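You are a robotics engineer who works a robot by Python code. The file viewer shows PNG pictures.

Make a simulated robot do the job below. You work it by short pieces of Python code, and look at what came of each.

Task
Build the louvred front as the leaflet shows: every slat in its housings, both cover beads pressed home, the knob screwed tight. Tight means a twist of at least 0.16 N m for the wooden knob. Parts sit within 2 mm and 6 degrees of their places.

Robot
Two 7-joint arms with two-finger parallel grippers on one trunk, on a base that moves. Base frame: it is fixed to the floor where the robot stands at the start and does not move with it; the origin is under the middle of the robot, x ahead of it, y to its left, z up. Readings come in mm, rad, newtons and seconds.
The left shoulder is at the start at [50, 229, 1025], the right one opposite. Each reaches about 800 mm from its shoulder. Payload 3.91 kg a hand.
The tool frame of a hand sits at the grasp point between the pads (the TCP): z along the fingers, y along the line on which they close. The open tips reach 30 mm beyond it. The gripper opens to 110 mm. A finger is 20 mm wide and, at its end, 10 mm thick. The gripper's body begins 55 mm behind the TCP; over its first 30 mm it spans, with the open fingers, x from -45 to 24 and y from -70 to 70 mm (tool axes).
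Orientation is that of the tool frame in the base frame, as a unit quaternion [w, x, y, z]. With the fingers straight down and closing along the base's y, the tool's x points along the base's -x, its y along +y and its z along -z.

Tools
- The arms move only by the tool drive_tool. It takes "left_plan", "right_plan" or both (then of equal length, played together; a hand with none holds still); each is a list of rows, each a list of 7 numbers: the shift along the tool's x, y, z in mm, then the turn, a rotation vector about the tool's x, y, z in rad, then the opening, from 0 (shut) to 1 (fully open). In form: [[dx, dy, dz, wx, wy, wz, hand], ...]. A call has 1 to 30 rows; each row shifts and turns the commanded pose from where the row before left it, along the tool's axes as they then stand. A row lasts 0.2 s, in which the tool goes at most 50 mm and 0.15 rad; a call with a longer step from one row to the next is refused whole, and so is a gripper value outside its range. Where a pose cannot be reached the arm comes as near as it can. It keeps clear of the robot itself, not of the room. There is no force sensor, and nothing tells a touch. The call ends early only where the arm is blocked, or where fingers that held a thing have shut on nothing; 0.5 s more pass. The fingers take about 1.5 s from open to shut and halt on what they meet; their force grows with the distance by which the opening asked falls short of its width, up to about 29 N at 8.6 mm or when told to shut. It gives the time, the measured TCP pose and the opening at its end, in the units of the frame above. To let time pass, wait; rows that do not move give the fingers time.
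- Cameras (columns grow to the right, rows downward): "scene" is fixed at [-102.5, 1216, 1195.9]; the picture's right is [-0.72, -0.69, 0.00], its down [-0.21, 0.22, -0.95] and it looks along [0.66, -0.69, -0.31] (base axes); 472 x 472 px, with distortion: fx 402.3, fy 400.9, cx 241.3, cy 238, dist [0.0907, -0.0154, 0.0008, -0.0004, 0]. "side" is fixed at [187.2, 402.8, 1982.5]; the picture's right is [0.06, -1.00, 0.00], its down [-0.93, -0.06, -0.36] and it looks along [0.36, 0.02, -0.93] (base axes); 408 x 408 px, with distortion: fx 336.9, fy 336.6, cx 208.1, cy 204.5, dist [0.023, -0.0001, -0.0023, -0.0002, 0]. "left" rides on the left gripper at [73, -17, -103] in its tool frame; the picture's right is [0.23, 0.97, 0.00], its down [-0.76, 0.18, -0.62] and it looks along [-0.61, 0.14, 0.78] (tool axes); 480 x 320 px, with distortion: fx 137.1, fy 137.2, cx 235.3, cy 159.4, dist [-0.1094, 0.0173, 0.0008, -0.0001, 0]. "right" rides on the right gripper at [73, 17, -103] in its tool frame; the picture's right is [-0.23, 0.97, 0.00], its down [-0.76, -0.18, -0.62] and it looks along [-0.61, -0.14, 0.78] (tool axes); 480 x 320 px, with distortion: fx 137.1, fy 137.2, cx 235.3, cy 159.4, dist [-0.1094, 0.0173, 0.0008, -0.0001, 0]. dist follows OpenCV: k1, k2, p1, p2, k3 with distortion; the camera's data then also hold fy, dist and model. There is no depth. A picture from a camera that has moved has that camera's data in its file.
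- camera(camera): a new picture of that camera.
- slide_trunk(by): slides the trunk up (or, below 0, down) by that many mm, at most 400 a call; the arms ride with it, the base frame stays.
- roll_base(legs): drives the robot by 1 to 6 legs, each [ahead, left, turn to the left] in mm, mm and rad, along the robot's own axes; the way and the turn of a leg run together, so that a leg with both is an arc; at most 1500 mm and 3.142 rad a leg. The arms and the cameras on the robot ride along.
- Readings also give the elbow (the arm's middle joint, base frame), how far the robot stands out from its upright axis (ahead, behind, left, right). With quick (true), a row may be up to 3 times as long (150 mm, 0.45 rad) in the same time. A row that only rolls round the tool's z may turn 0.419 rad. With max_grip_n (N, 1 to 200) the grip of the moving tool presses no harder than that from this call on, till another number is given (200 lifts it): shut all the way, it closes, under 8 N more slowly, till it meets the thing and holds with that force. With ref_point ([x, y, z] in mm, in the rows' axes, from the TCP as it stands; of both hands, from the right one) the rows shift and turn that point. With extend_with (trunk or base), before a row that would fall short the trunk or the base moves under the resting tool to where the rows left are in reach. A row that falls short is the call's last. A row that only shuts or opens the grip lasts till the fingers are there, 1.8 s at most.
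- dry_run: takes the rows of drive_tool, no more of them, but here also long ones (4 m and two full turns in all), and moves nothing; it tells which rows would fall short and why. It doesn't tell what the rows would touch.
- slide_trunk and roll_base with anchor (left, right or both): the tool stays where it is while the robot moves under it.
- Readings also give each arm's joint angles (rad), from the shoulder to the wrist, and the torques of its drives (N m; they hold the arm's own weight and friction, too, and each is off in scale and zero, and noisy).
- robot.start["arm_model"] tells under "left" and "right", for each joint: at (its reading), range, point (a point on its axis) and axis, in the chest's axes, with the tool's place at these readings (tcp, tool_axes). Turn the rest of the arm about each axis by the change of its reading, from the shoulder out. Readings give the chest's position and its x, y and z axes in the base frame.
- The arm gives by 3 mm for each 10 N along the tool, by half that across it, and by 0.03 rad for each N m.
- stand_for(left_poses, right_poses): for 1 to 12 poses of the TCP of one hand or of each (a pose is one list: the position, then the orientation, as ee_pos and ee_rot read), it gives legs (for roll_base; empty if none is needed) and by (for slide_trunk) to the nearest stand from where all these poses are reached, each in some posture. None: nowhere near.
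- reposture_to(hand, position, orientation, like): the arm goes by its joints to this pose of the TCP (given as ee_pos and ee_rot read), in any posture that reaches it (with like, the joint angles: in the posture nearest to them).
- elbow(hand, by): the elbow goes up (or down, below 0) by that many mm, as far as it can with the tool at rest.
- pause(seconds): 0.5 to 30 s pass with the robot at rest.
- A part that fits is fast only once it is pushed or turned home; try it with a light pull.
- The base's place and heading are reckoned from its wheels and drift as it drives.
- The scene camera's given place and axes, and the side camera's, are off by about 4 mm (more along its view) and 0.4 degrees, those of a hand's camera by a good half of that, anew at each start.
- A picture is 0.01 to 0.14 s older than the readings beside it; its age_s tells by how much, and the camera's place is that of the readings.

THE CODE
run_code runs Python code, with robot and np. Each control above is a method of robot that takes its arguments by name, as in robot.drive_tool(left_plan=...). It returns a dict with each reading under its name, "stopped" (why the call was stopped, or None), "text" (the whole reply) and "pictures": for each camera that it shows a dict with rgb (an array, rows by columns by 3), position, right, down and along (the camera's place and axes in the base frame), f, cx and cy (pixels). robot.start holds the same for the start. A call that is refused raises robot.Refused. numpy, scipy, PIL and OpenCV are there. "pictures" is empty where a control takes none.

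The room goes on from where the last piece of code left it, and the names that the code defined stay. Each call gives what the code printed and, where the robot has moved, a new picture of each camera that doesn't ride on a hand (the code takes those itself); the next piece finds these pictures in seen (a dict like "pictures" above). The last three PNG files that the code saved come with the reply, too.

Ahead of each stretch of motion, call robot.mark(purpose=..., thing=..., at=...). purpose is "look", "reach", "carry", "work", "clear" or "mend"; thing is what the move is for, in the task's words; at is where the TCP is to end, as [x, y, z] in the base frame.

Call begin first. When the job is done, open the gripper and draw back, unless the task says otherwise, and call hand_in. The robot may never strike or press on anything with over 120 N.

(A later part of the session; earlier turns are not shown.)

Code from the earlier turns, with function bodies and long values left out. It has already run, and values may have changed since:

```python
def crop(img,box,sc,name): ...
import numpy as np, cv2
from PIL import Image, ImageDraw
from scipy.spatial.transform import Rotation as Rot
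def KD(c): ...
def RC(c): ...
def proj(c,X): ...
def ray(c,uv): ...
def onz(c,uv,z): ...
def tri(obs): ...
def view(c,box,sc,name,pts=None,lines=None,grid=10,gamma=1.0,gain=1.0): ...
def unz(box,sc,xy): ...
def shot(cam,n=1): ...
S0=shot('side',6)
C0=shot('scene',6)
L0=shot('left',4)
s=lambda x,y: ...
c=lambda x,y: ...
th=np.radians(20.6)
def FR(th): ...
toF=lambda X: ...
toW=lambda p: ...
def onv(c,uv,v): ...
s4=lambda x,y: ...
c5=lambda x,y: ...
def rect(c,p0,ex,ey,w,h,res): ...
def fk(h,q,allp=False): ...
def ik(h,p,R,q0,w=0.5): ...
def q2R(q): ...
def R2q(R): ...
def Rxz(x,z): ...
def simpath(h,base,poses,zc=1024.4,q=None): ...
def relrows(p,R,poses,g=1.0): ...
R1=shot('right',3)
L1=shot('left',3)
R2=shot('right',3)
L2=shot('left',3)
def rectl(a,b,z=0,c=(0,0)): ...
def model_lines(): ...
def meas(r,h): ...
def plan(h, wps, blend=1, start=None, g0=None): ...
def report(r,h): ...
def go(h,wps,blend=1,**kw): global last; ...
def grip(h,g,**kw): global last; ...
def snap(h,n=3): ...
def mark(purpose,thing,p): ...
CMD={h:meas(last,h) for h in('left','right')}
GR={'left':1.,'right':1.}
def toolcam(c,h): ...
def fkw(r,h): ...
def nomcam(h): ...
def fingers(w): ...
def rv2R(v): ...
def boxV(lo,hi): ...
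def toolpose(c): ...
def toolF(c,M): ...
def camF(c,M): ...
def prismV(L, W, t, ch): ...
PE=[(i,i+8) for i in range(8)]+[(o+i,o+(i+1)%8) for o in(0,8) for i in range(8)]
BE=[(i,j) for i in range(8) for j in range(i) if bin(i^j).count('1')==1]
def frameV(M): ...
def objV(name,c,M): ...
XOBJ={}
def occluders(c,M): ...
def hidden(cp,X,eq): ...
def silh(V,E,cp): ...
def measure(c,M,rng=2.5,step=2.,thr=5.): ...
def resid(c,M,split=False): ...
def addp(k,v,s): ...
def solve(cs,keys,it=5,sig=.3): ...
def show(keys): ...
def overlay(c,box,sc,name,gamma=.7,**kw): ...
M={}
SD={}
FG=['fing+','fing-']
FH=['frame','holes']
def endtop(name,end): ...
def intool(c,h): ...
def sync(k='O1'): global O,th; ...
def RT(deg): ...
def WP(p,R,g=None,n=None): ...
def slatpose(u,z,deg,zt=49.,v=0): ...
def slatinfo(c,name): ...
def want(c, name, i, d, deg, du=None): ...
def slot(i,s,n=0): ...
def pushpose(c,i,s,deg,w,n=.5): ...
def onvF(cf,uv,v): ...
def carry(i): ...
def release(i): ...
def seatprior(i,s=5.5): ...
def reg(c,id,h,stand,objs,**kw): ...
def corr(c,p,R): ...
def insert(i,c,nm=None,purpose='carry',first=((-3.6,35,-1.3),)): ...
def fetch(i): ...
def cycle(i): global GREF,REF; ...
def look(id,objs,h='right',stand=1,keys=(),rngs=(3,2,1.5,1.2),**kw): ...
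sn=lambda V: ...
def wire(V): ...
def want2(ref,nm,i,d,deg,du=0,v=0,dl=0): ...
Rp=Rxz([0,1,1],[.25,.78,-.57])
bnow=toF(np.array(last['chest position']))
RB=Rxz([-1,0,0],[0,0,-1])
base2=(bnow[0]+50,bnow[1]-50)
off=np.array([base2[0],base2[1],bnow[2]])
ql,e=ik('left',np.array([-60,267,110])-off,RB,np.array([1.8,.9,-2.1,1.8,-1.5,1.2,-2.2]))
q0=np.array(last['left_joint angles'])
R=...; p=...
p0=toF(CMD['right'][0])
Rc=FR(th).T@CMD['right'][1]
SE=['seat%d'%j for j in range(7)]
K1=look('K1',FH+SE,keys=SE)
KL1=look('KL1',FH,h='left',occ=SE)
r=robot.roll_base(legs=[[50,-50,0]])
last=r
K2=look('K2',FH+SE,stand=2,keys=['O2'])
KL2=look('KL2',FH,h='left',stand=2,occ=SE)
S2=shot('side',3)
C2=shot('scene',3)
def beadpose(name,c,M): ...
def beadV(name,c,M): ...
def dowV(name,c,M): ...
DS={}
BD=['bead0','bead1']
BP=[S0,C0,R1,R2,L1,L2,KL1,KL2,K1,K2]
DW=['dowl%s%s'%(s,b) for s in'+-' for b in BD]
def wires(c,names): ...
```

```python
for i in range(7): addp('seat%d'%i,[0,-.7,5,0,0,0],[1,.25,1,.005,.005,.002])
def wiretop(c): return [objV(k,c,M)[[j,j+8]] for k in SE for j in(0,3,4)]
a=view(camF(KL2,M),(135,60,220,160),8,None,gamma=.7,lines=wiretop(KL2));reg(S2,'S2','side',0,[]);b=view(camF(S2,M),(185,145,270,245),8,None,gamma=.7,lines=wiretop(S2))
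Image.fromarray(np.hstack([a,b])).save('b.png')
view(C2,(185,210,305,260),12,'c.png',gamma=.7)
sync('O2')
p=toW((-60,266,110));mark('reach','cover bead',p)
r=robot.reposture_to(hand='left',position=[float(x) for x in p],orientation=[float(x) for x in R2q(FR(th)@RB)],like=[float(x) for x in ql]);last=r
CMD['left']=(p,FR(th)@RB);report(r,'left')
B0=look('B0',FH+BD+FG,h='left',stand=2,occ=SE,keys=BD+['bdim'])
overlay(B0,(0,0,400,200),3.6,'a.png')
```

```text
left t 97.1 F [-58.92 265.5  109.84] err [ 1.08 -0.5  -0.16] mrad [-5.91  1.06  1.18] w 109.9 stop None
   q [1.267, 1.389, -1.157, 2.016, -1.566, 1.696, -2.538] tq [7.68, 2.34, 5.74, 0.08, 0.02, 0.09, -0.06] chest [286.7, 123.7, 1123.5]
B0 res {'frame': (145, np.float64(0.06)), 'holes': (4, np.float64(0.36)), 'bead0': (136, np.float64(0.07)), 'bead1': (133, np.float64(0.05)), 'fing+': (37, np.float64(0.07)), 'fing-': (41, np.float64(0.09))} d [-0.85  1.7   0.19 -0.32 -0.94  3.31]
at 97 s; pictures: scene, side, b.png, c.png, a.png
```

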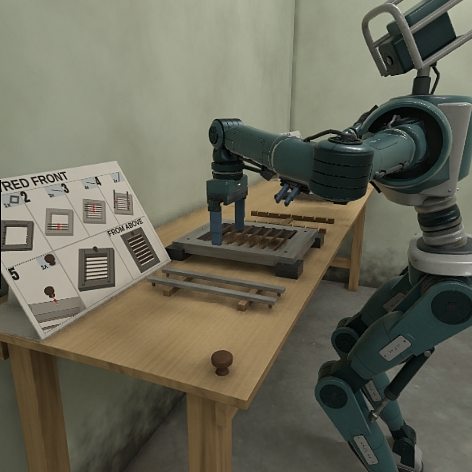

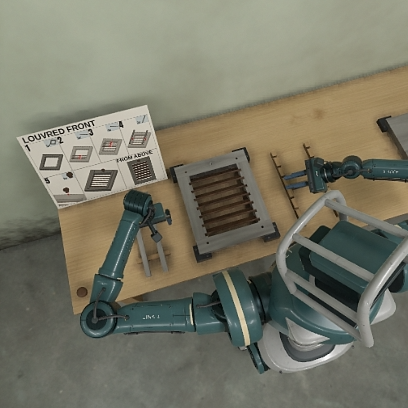

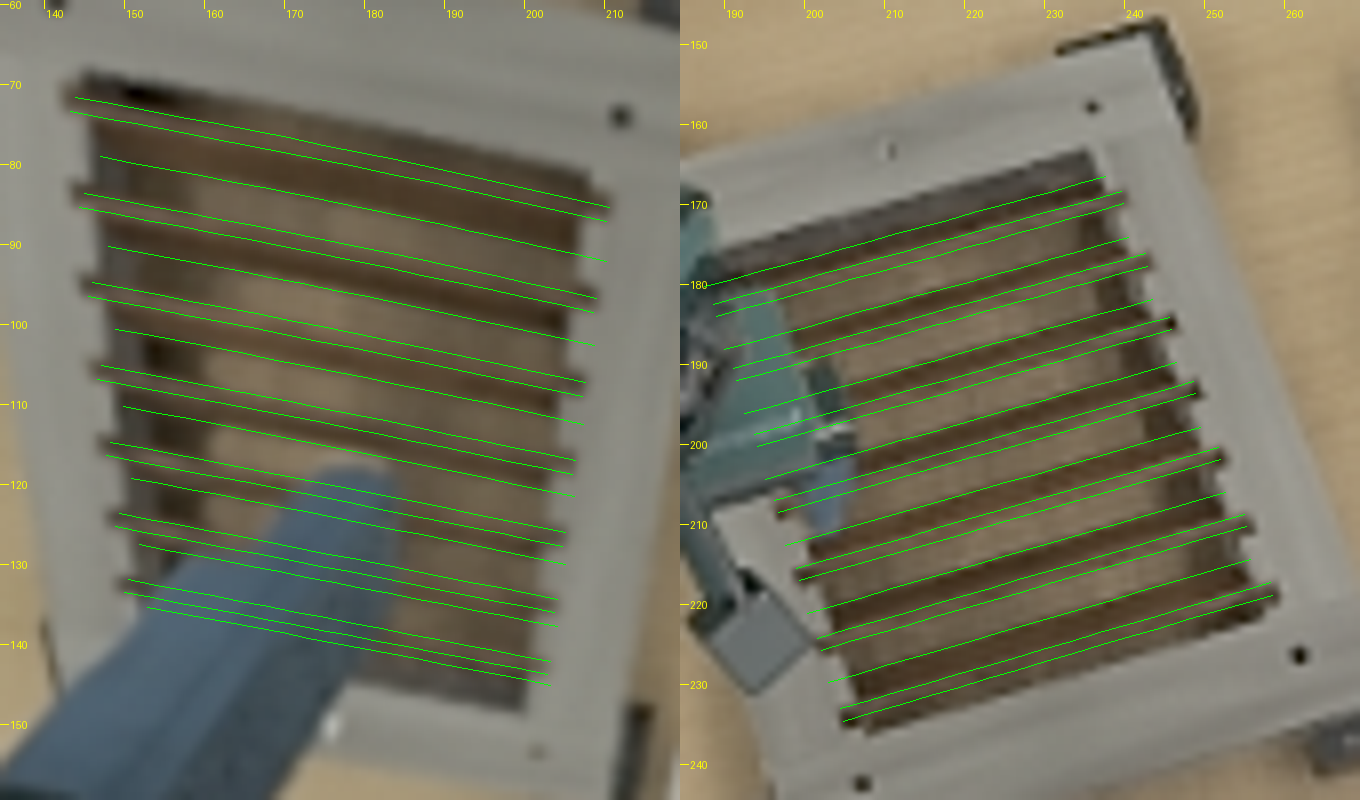

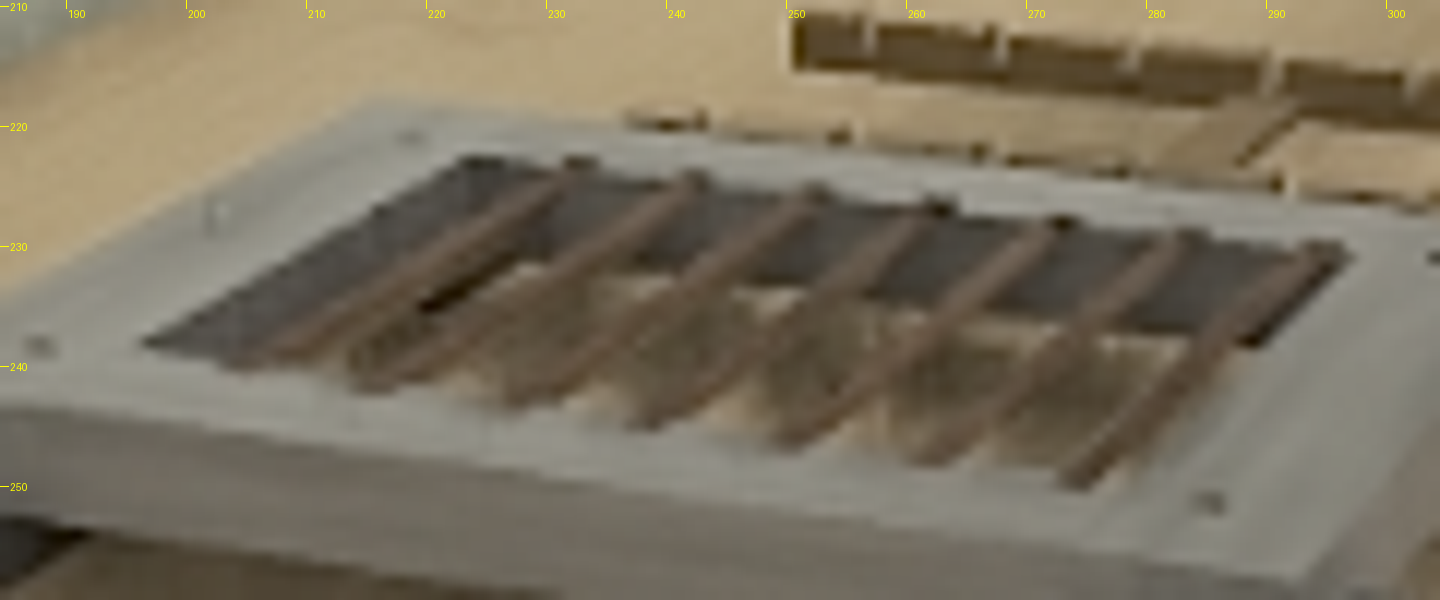

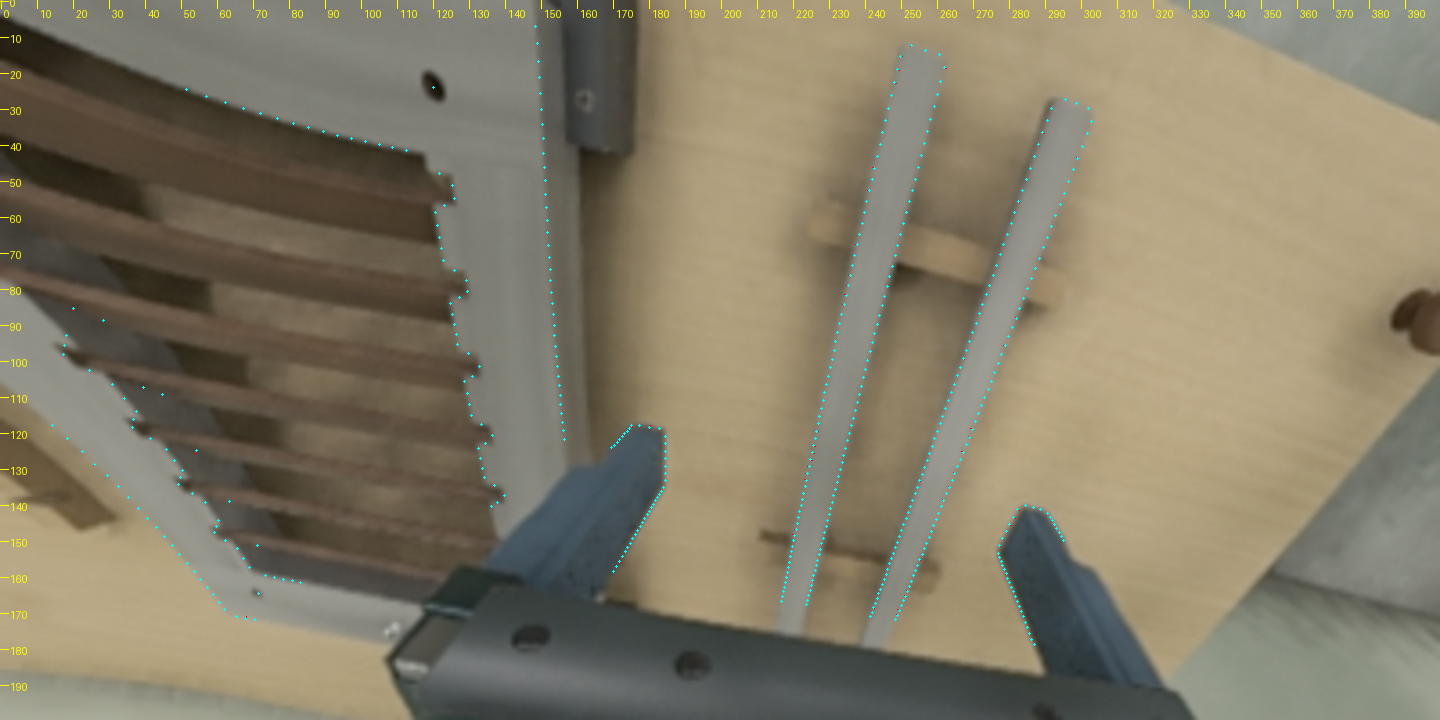

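```python
addp('O3',M['O2'],[3,3,1.5,.01]);KL2['stand']=B0['stand']=3
BP.append(B0);BK=BD+['bdim','O2','O3','heleft']
for k in range(2):
    for cc in BP: measure(cc,M,1.2)
    solve(BP+[L0],BK,3)
show(BK);sync('O3')
p=M['bead0'][:3]+[0,0,17.3];mark('reach','cover bead',toW(p))
GR['left']=.3
r=go('left',[WP(p+[-2,0,40],RB,.3,4),WP(p,RB,.3,3)])
B1=look('B1',FH+BD+FG,h='left',stand=3,occ=SE);BP.append(B1)
solve(BP+[L0],BK,3);measure(B1,M,1.2);solve(BP+[L0],BK,2);show(BK)
pt,Rt_=toolF(B1,M);print('off',M['bead0'][:3]+[0,0,17.3]-pt,1000*Rot.from_matrix(Rt_@RB.T).as_rotvec(),SD['dB1'])
overlay(B1,(0,0,480,200),3,'a.png');view(shot('scene',2),(140,230,290,315),9,'b.png',gamma=.7)
```

```text
bead0 [-34.0498 265.1563 -22.9052  -0.0002  -0.0005  -0.0002] +- [0.315 0.126 0.16  0.002 0.001 0.001]
bead1 [-35.3446 327.7938 -30.683    0.0011   0.0005  -0.001 ] +- [0.317 0.152 0.16  0.002 0.001 0.001]
bdim [313.18  16.23   1.23] +- [0.57  0.149 0.184]
O2 [651.9018 380.1547 846.6787   0.3551] +- [1.124 0.908 0.786 0.003]
O3 [654.0915 377.7199 846.669    0.3539] +- [0.781 0.756 0.636 0.002]
heleft [ 1.567   0.7804 -2.9434 -0.0036 -0.0039 -0.0015] +- [0.147 0.175 0.186 0.001 0.001 0.001]
left t 99.1 F [-34.29 265.52  -6.97] err [-0.24  0.37 -1.36] mrad [-3.94  0.7  -4.25] w 32.9 stop None
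   q [1.059, 1.278, -1.274, 1.878, -1.763, 1.429, -2.564] tq [8.97, 4.7, 5.9, 1.4, -0.04, -0.08, 0.0] chest [286.7, 123.7, 1123.5]
    ["left joints allow a turn about the tool's z of: [0.349, -5.585]"]
B1 res {'frame': (64, np.float64(0.1)), 'bead0': (96, np.float64(0.15)), 'bead1': (105, np.float64(0.09)), 'fing+': (41, np.float64(0.09)), 'fing-': (41, np.float64(0.47))} d [  1.19  -0.58  -2.06 -11.9    4.07  -0.8 ]
bead0 [-34.0951 264.973  -22.8329  -0.0003  -0.0005   0.0002] +- [0.315 0.116 0.157 0.002 0.001 0.001]
bead1 [-35.332  327.9513 -30.5399   0.0014   0.0011  -0.0021] +- [0.315 0.149 0.155 0.002 0.001 0.001]
bdim [313.08  16.4    1.25] +- [0.569 0.108 0.171]
O2 [651.8915 380.1501 846.7224   0.355 ] +- [1.124 0.908 0.786 0.003]
O3 [653.6972 377.9039 847.1861   0.3549] +- [0.654 0.603 0.534 0.002]
heleft [ 1.4886  0.7669 -3.0454 -0.0033 -0.0034 -0.0017] +- [0.139 0.155 0.172 0.001 0.001 0.001]
off [-1.31  0.61  3.22] [-11.33   4.58  -3.35] [0.57 0.55 0.52 0.   0.   0.  ]
at 99 s; pictures: scene, side, a.png, b.png
```

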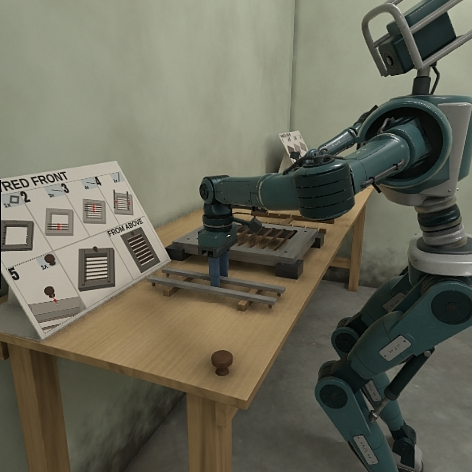

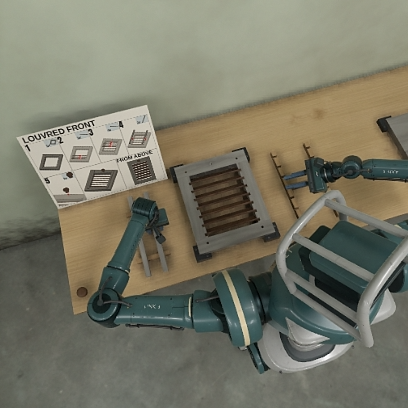

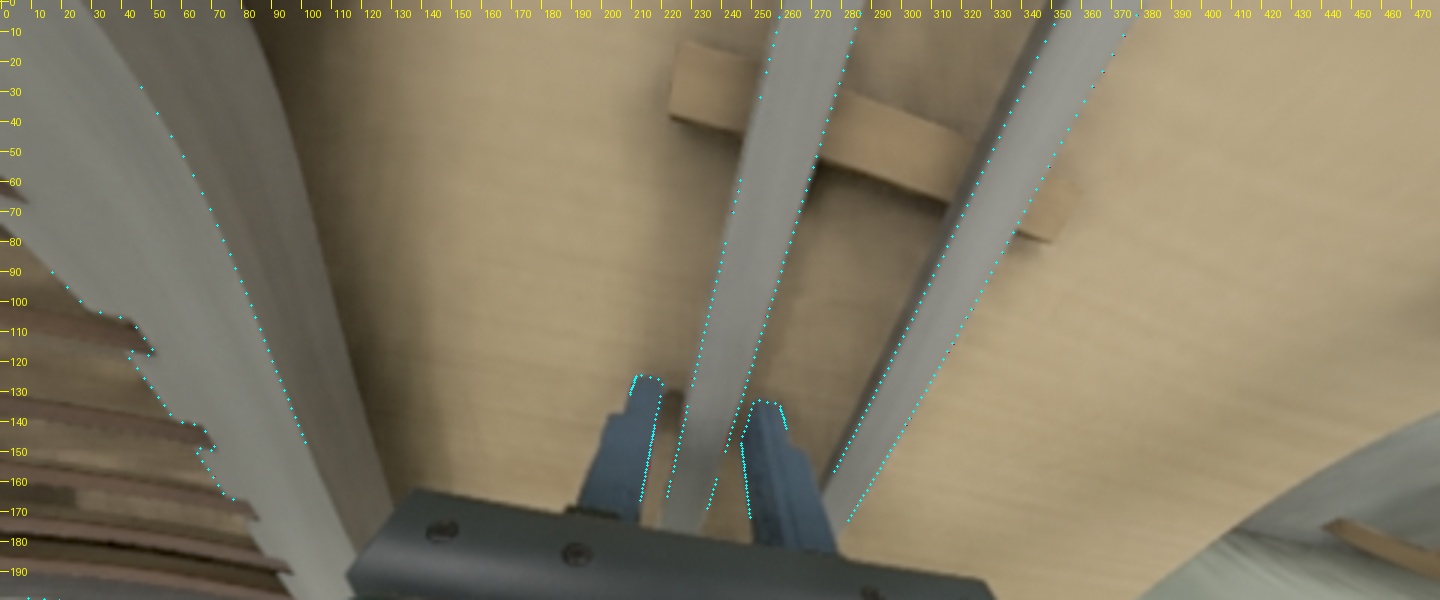

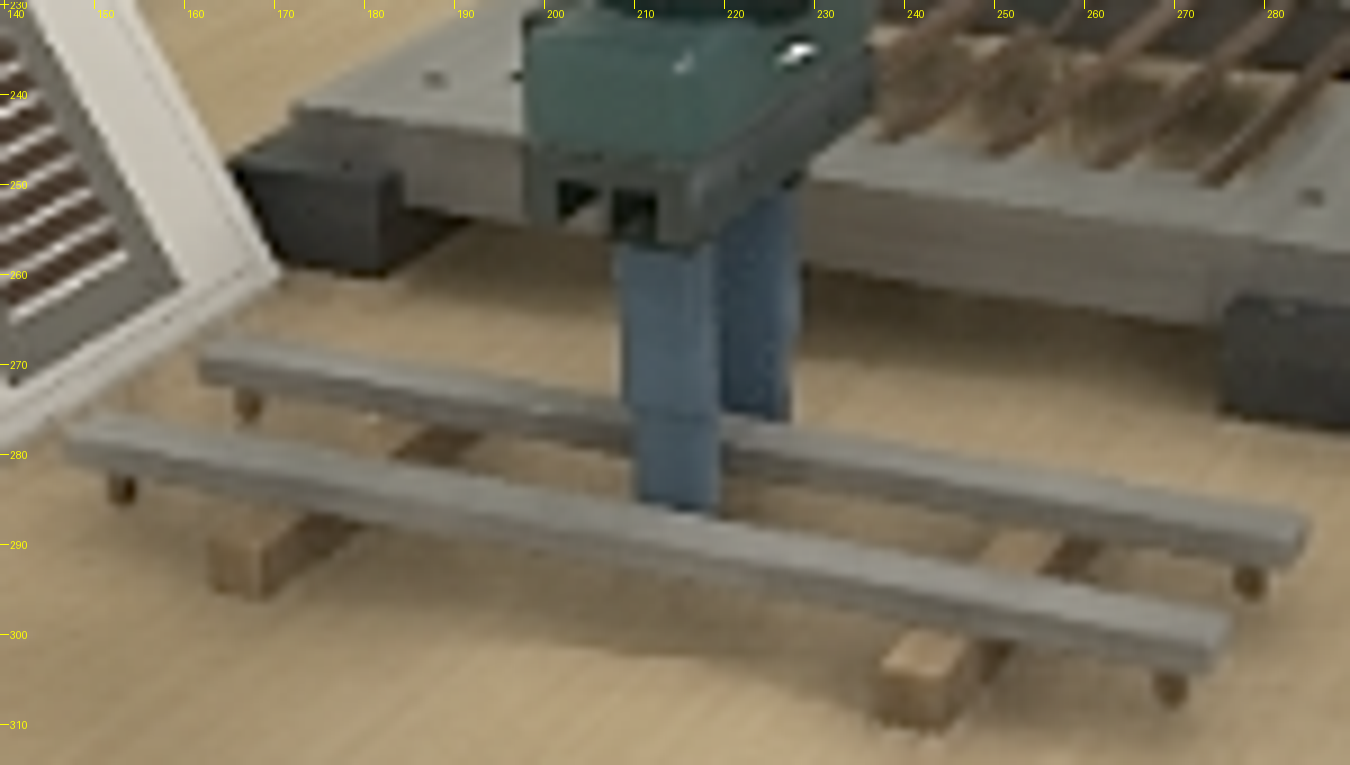

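```python
def beadV(name,c,M):
    L,W,T=M['bdim'];p,R=beadpose(name,c,M);return prismV(L,T,W,M['bch'][0])@R.T+p
def dowV(name,c,M):
    s=1 if name[4]=='+' else -1;p,R=beadpose(name[5:],c,M);dy,dl,dr=M['dow'];T=M['bdim'][2];a=np.arange(8)*np.pi/4
    return np.array([[s*M['hole'][0]+dr*1.03*np.cos(t),dy+dr*1.03*np.sin(t),z] for z in(T,T+dl) for t in a])@R.T+p
XOBJ.update(bead=beadV,bhel=beadV,dowl=dowV)
addp('bdim',[309,16,10],[2,1,.5]);addp('bch',[1.],[.3]);addp('dow',[0,10,3.8],[1,1,.4])
addp('bead0',[-35.7,265.7,-22.8,0,0,0],[3,3,1,.002,.001,.01]);addp('bead1',[-35.7,326.2,-22.8,0,0,0],[3,3,1,.002,.001,.01])
for cc in BP:
    if 'd'+cc['id'] in M: M['d'+cc['id']][:]=0
M['heleft']=np.array([1.12,.97,-3.15,-.0032,-.001,-.0006])
BK=BD+['bdim','bch','dow','O2','O3','heleft']
for cc in(C0,K1,K2): cc['objs']=[o for o in cc['objs'] if o not in DW]+DW
for cc in BP: cc['obs']={k:v for k,v in cc['obs'].items() if k not in BD}
solve(BP[:-1]+[L0],['O2','O3'],3)
for rng in(1.5,1.2,1.2):
    for cc in BP[:-1]: measure(cc,M,rng)
    solve(BP[:-1]+[L0],BK,3)
show(BK)
for rng in(3,2,1.5): measure(B1,M,rng);solve([B1],[],3)
solve(BP+[L0],BK,3);measure(B1,M,1.2);solve(BP+[L0],BK,2);show(BK+['dB0','dB1'])
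pt,Rt_=toolF(B1,M);print('off',M['bead0'][:3]+[0,0,17.3]-pt,1000*Rot.from_matrix(Rt_@RB.T).as_rotvec())
for cc in BP: print(cc['id'],{k:(len(v),float(np.median(abs(v)).round(2))) for k,v in resid(cc,M,True).items() if k[:4] in('bead','dowl','fram')})
overlay(B1,(0,0,480,200),3,'a.png');overlay(C0,(140,260,290,315),10,'b.png');overlay(B0,(200,0,320,100),8,'c.png')
```

```text
bead0 [-35.9612 265.5867 -22.5855  -0.0004  -0.      -0.0002] +- [0.197 0.125 0.171 0.002 0.001 0.001]
bead1 [-36.1483 326.2958 -22.579    0.0003   0.0002  -0.0008] +- [0.222 0.147 0.176 0.002 0.001 0.001]
bdim [308.46  14.85  10.61] +- [0.402 0.163 0.24 ]
bch [0.97] +- [0.236]
dow [ 0.55 10.    3.83] +- [0.516 1.    0.176]
O2 [651.8682 380.1671 846.6479   0.3548] +- [1.124 0.908 0.786 0.003]
O3 [654.0944 377.729  846.8373   0.3536] +- [0.781 0.757 0.636 0.002]
heleft [ 1.5995  0.8407 -2.8638 -0.0034 -0.0041 -0.0012] +- [0.147 0.175 0.185 0.001 0.001 0.001]
bead0 [-35.9694 265.6693 -22.6816  -0.0006   0.      -0.0014] +- [0.195 0.115 0.17  0.002 0.001 0.001]
bead1 [-36.1506 326.2429 -22.7268   0.0004   0.0002  -0.0007] +- [0.218 0.145 0.174 0.002 0.001 0.001]
bdim [308.47  15.57  10.35] +- [0.394 0.128 0.236]
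bch [0.97] +- [0.219]
dow [ 0.57 10.    3.83] +- [0.513 1.    0.176]
O2 [651.8668 380.1663 846.6476   0.3549] +- [1.124 0.908 0.786 0.003]
O3 [653.7666 377.6209 846.738    0.3536] +- [0.655 0.604 0.534 0.002]
heleft [ 1.5509  0.7344 -2.9506 -0.0037 -0.0039 -0.0015] +- [0.138 0.154 0.171 0.001 0.001 0.001]
dB0 [-0.3203 -0.0885  0.0653 -0.0009 -0.0007  0.0017] +- [0.57  0.553 0.523 0.001 0.002 0.002]
dB1 [ 0.4992 -0.1206  0.1489  0.0002  0.0006  0.0012] +- [0.574 0.555 0.518 0.001 0.002 0.002]
off [-2.53  0.74  1.48] [-2.35  1.84 -0.21]
S0 {'frame': (296, 0.04), 'bead0': (86, 0.03), 'bead1': (86, 0.06)}
C0 {'frame': (375, 0.05), 'bead0': (133, 0.05), 'bead1': (141, 0.07), 'dowl+bead0': (2, 0.11), 'dowl+bead1': (2, 0.11), 'dowl-bead0': (2, 0.12), 'dowl-bead1': (2, 0.18)}
R1 {'frame': (286, 0.06), 'bead0': (73, 0.15), 'bead1': (67, 0.11)}
R2 {'frame': (239, 0.06), 'bead0': (66, 0.25), 'bead1': (62, 0.27)}
L1 {'frame': (185, 0.1), 'bead0': (87, 0.08), 'bead1': (85, 0.16)}
L2 {'frame': (201, 0.11), 'bead0': (81, 0.07), 'bead1': (80, 0.16)}
KL1 {'frame': (191, 0.11), 'bead0': (81, 0.06), 'bead1': (79, 0.16)}
KL2 {'frame': (229, 0.08), 'bead0': (83, 0.12), 'bead1': (81, 0.15)}
K1 {'frame': (418, 0.07), 'bead0': (75, 0.08), 'bead1': (58, 0.05), 'dowl+bead0': (2, 0.07), 'dowl+bead1': (2, 0.07), 'dowl-bead0': (2, 0.04)}
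K2 {'frame': (403, 0.06), 'bead0': (65, 0.07), 'bead1': (39, 0.06), 'dowl+bead0': (2, 0.09), 'dowl-bead0': (2, 0.23)}
B0 {'frame': (145, 0.06), 'bead0': (139, 0.09), 'bead1': (134, 0.12)}
B1 {'frame': (64, 0.12), 'bead0': (105, 0.2), 'bead1': (75, 0.07)}
at 99 s; pictures: a.png, b.png, c.png
```

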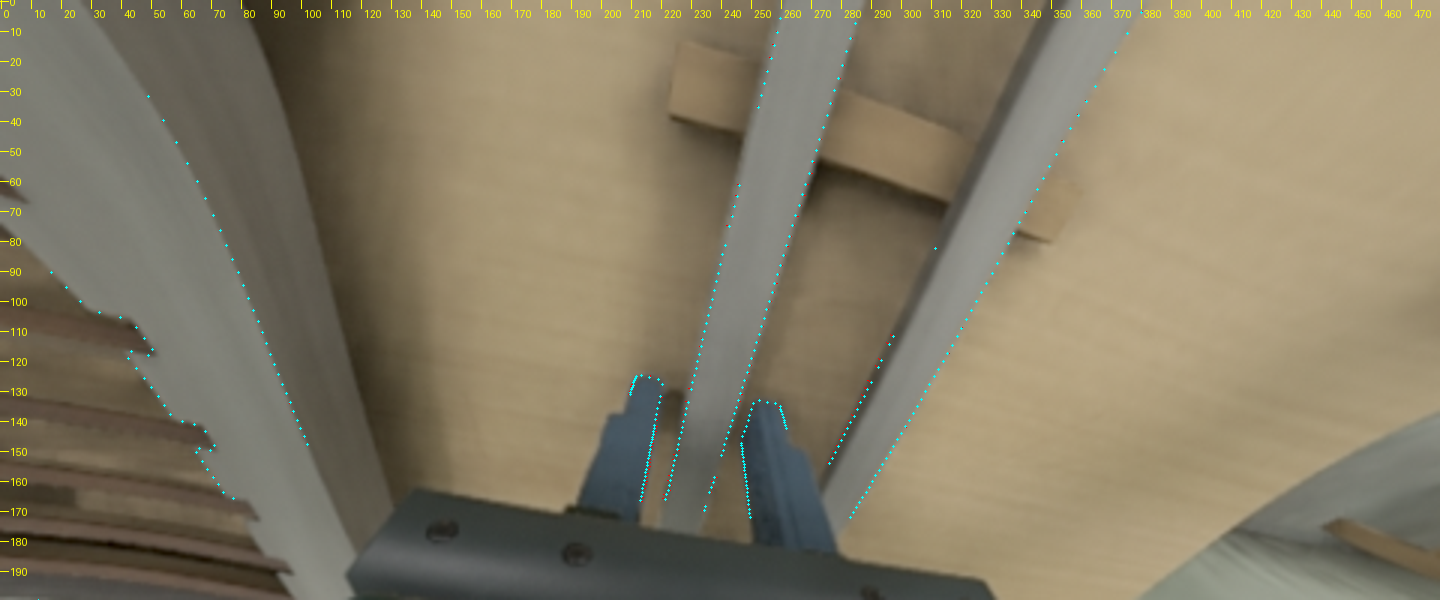

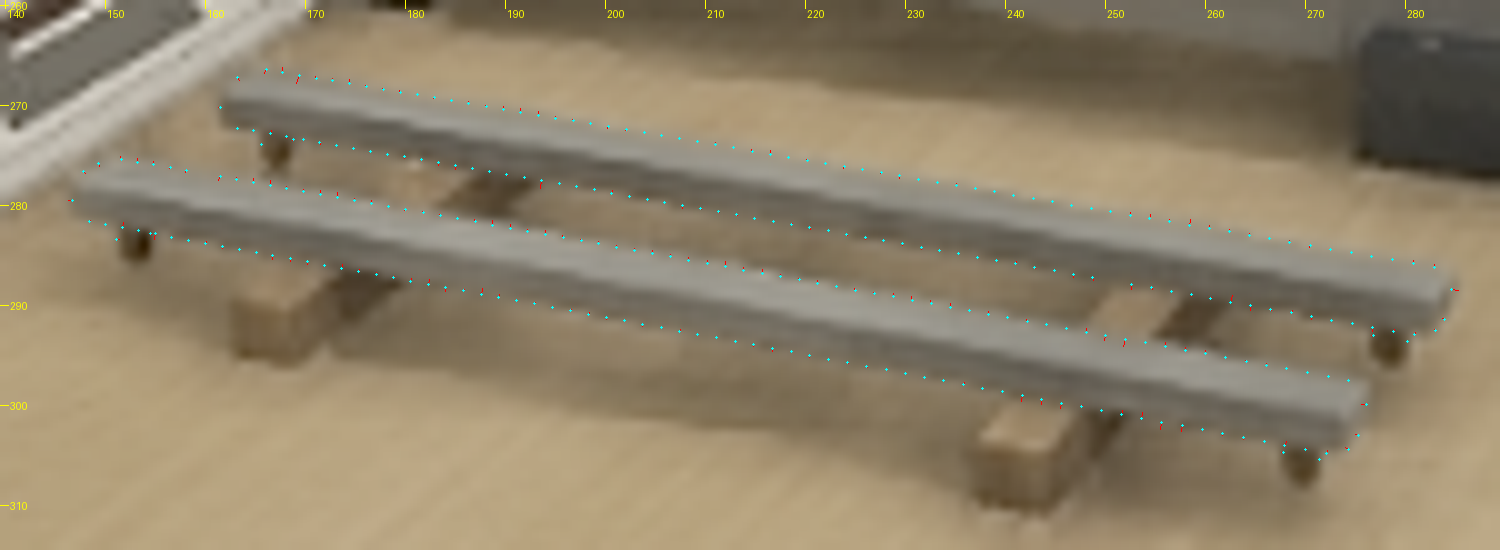

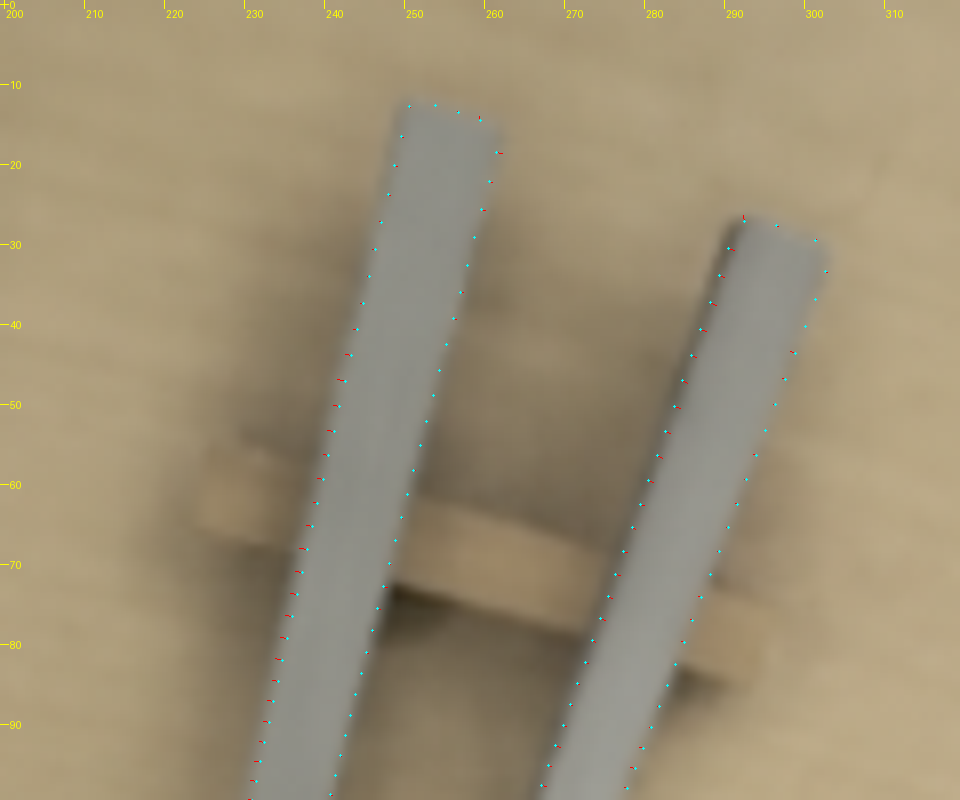

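```python
sync('O3');M['bdim'][1:]=[16,10];M['dow'][0]=0
r=grip('left',0);assert 13<r['left_width']<18
B2=look('B2',FH+BD,h='left',stand=3,occ=SE,rngs=(2,1.5,1.2))
def hold(c,b,nm):
    pt,Rt_=toolF(c,M);pb,Rb=beadpose(b,c,M);t=Rt_.T@(pb-pt);w=Rot.from_matrix(Rt_.T@Rb).as_rotvec();print('in grip',t,w*1000)
    addp(nm,[t[0],0,t[2],0,w[1],0],[.6,.2,.5,.01,.004,.002])
hold(B2,'bead0','bhel0')
DL=12.
def wantb(ref,nm,v,h,du=0,dv=0,tilt=0):
    e=M[nm];R=rv2R([0,tilt,0])@RB@rv2R(e[3:]).T;p=np.array([du,v+dv,h+DL+10])-R@e[:3];return corr(ref,p,R)
def beadinfo(c,nm):
    p,R=beadpose(nm,c,M);hu,hv,_=M['hole']
    for s,n in((1,'near'),(-1,'far')):
        t=p+R@[s*hu,0,10+DL];print(n,'tip off',t-[-s*hu,np.sign(t[1])*hv,0],end='  ')
    t=c.get('tie',c);print('rot',1000*Rot.from_matrix(R@RB.T).as_rotvec(),'true-cmd',toolF(t,M)[0]-toF(t['cmd'][0]))
hv=M['hole'][1]
p0=toF(CMD['left'][0]);ph,Rh=wantb([B0,B1,B2],'bhel0',-hv,5)
mark('carry','cover bead',toW(ph))
r=go('left',[WP(p0+[0,0,8],RB,None,1),WP(p0+[0,0,35],RB,None,1),WP(p0+[0,-25,70],RB,None,1),WP(ph+[-15,70,27],RB,None,7),WP(ph+[-2,10,20],Rh,None,2),WP(ph,Rh,None,2)])
assert r['stopped'] is None
def lookbead(id,nm,others=()):
    c=look(id,FH+[nm],h='left',stand=3,occ=SE+list(others),keys=[nm]);beadinfo(c,nm)
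    dw=['dowl+'+nm,'dowl-'+nm]
    k=look(id+'r',FH+[nm]+dw,stand=2,occ=SE+list(others),tie=c,rngs=(2,1.5))
    s=reg(shot('scene',3),id+'s','scene',0,[nm]+dw,tie=c,occ=list(others))
    for _ in range(2):
        for cc in(c,k,s): measure(cc,M,1.2)
        solve([c,k,s],[nm],3)
    show([nm]);beadinfo(c,nm)
    overlay(c,(0,0,480,200),3,'a.png')
    for cc,fn in((k,'b.png'),(s,'c.png')):
        ims=[];cf=camF(cc,M);a=np.linspace(0,2*np.pi,13);hl=[h+4*np.stack([np.cos(a),np.sin(a),0*a],1) for h in objV('holes',cc,M)]
        for d in dw:
            q=proj(cf,objV(d,cc,M).mean(0))[0].round().astype(int);bx=(q[0]-18,q[1]-14,q[0]+18,q[1]+14)
            ims.append(np.vstack([view(cf,bx,18,None,gamma=.7,lines=l) for l in(wires(cc,[nm]+dw)+hl,None)]))
        Image.fromarray(np.hstack(ims)).save(fn)
    return c,k,s
B3,B3r,B3s=lookbead('B3','bhel0')
```

```text
left t 99.9 F [-33.61 265.22  -6.84] err [ 0.2   0.1  -1.16] mrad [-1.97  0.35 -4.25] w 16.9 stop None
   q [1.063, 1.278, -1.272, 1.874, -1.761, 1.433, -2.566] tq [9.26, 3.91, 5.98, 1.27, 0.04, -0.05, -0.01] chest [286.7, 123.7, 1123.5]
    ["left joints allow a turn about the tool's z of: [0.349, -5.585]"]
B2 res {'frame': (66, np.float64(0.08)), 'bead0': (79, np.float64(0.12)), 'bead1': (112, np.float64(0.25))} d [ 0.24  0.4  -0.19 -0.62  1.43 -1.17]
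in grip [ 3.18  0.54 16.66] [-2.15 -2.41 -1.4 ]
left t 103.4 F [   2.24 -100.3    43.96] err [-0.26 -0.02 -0.07] mrad [-5.47 -0.66 -4.84] w 16.9 stop None
   q [1.302, 0.262, -1.374, 1.632, -1.824, 1.707, -1.827] tq [14.08, -0.32, 6.22, 1.81, 0.0, -0.08, -0.02] chest [284.8, 123.4, 1123.5]
    ["left joints allow a turn about the tool's z of: [1.222, -4.887]"]
B3 res {'frame': (197, np.float64(0.05)), 'bhel0': (83, np.float64(0.1))} d [-0.44 -1.48 -0.59 -2.82  0.69 -2.89]
near tip off [-1.79 -0.19  6.79]  far tip off [-1.79 -1.86  6.63]  rot [-7.22  0.57 -5.83] true-cmd [-1.1  -1.45  0.43]
B3r res {'frame': (244, np.float64(0.07)), 'holes': (6, np.float64(0.82)), 'bhel0': (123, np.float64(0.14)), 'dowl+bhel0': (1, np.float64(0.93)), 'dowl-bhel0': (1, np.float64(1.01))} d [0.21 0.03 0.31 0.26 0.68 0.01]
bhel0 [ 3.2034  0.4104 15.8477  0.002   0.0012  0.0009] +- [0.275 0.1   0.295 0.009 0.002 0.001]
near tip off [-1.93 -0.45  6.29]  far tip off [-1.94 -2.01  5.8 ]  rot [-2.23  1.72 -5.45] true-cmd [-1.19 -1.8  -0.13]
at 103 s; pictures: scene, side, a.png, b.png, c.png
```

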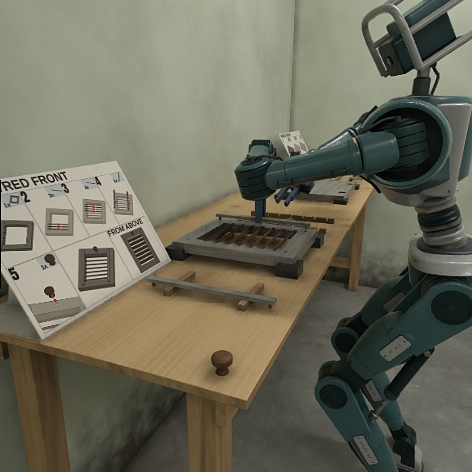

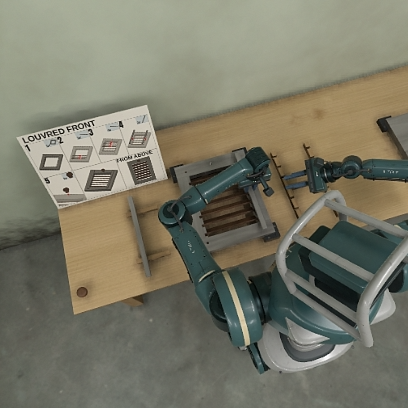

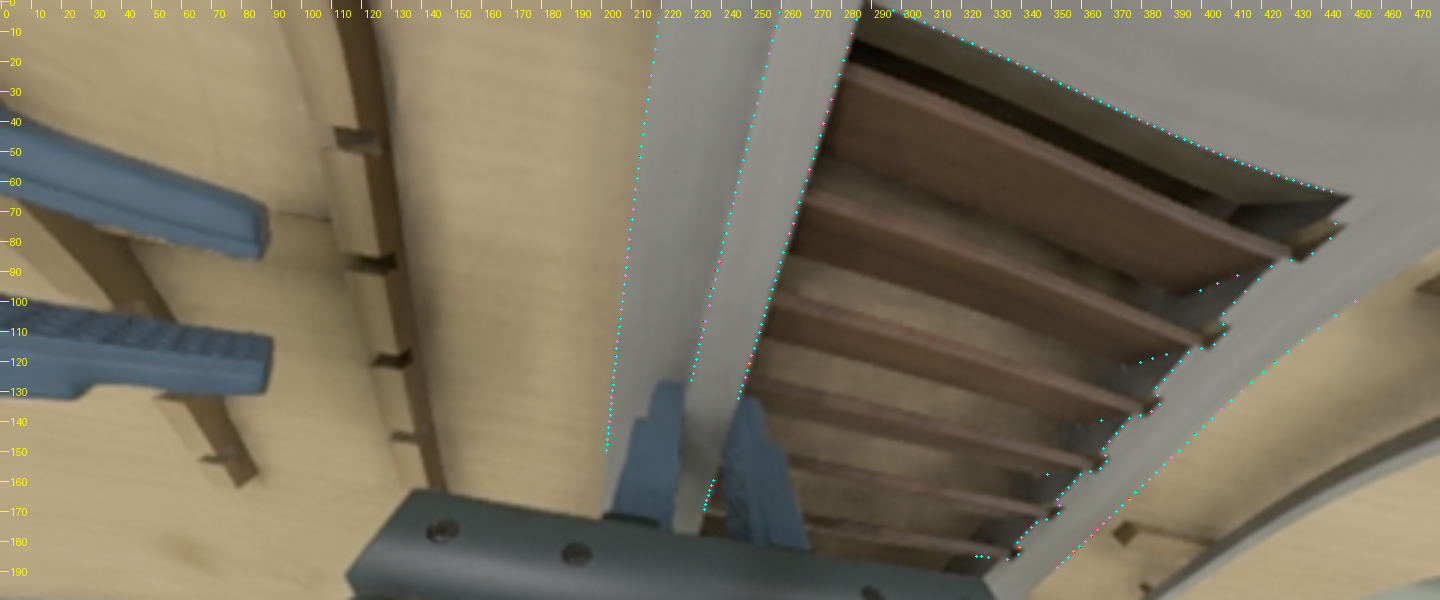

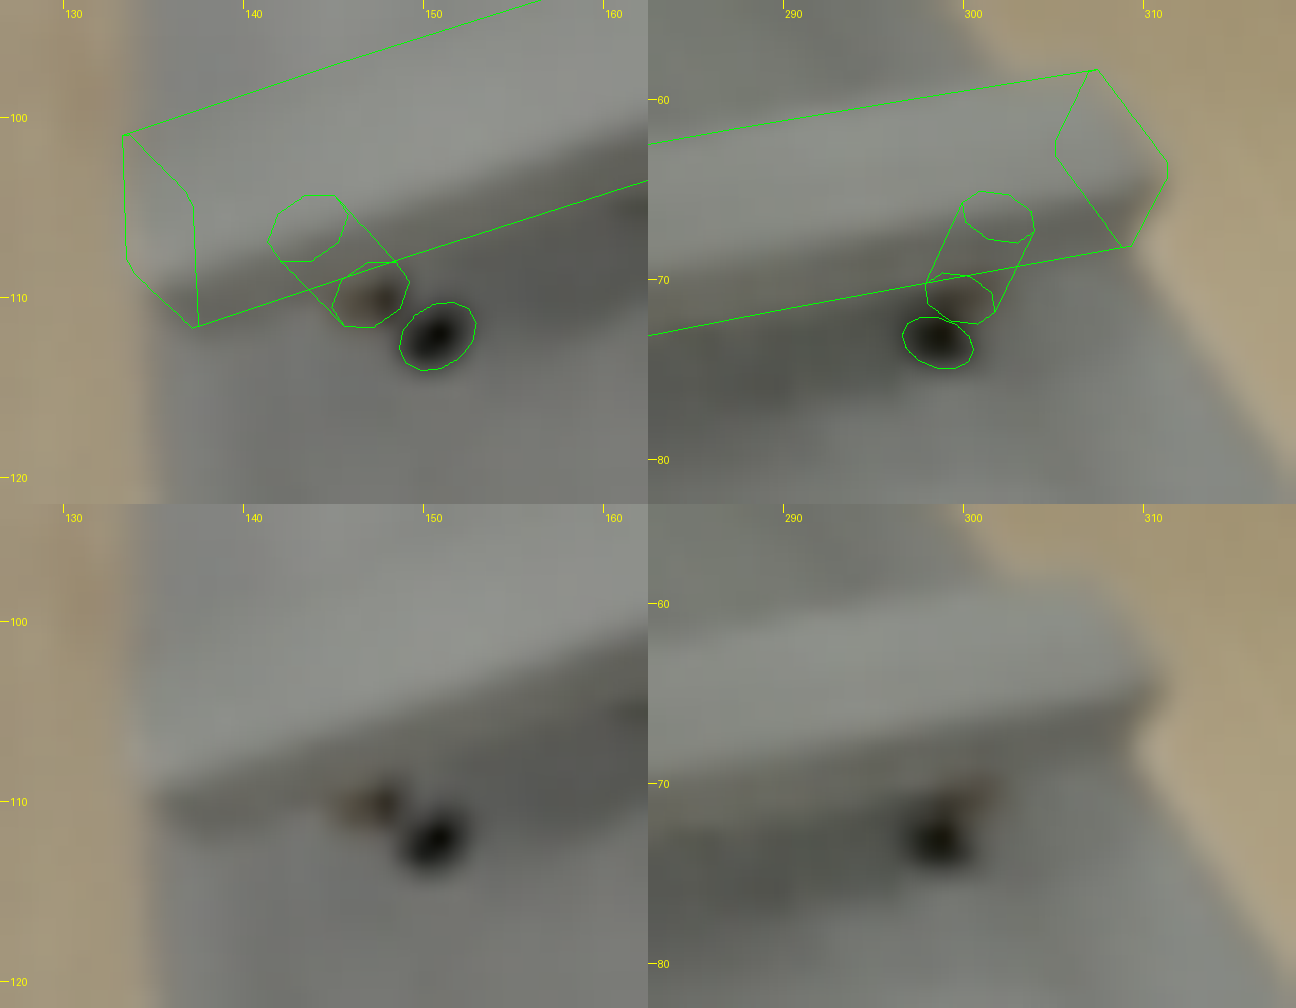

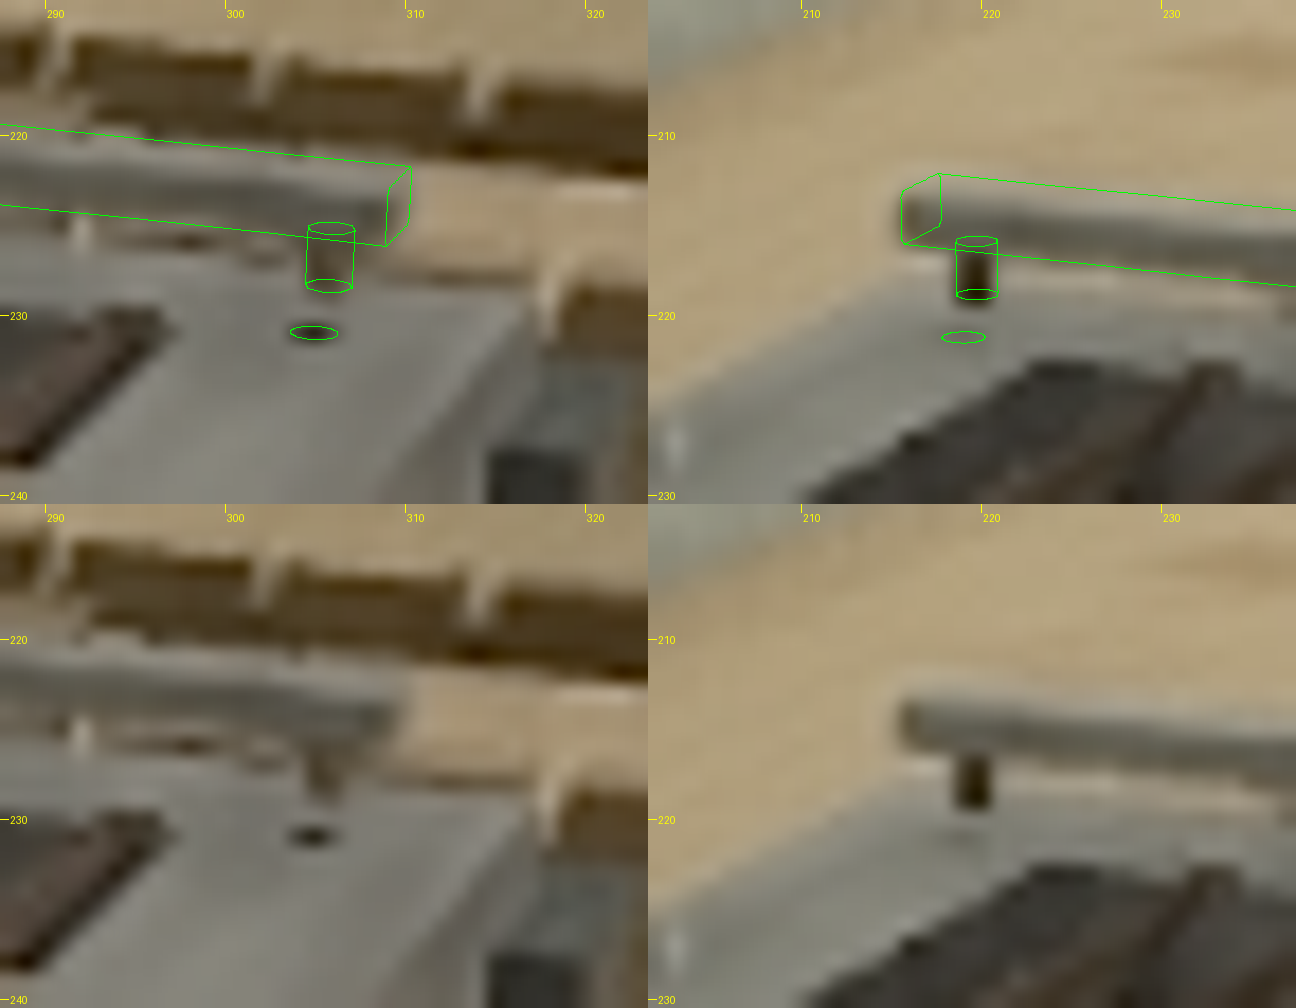

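```python
p,R=wantb([B3,B3,B3,B2],'bhel0',-hv,1.5);mark('carry','cover bead',toW(p))
r=go('left',[WP(p,R,None,1)])
addp('bhel0',M['bhel0'],[.3,.1,.3,.01,.002,.001])
B4,B4r,B4s=lookbead('B4','bhel0')
```

```text
left t 104.1 F [  3.36 -99.86  38.86] err [-0.45 -0.28 -0.68] mrad [ 3.67 -4.27  2.43] w 16.9 stop None
   q [1.299, 0.257, -1.384, 1.623, -1.834, 1.703, -1.822] tq [13.78, -1.17, 6.07, 1.55, 0.0, -0.07, -0.07] chest [284.9, 123.3, 1123.5]
    ["left joints allow a turn about the tool's z of: [1.222, -4.887]"]
B4 res {'frame': (197, np.float64(0.06)), 'bhel0': (82, np.float64(0.1))} d [-0.13 -1.12 -0.05 -1.61  0.86 -2.54]
near tip off [ 0.02 -0.77  1.98]  far tip off [0.01 0.61 2.62]  rot [-0.04 -2.2   4.81] true-cmd [-0.7  -1.55  0.37]
B4r res {'frame': (211, np.float64(0.1)), 'holes': (2, np.float64(0.98)), 'bhel0': (127, np.float64(0.15)), 'dowl+bhel0': (1, np.float64(1.4)), 'dowl-bhel0': (1, np.float64(0.94))} d [ 0.25  0.46  0.57  0.48 -0.06 -0.23]
bhel0 [ 3.3128  0.4683 15.874   0.001   0.0007  0.0006] +- [0.207 0.071 0.227 0.008 0.001 0.001]
near tip off [-0.23 -0.73  0.86]  far tip off [-0.23  0.63  1.91]  rot [10.61 -3.65  4.77] true-cmd [-0.87 -1.82 -0.28]
at 104 s; pictures: scene, side, a.png, b.png, c.png
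```

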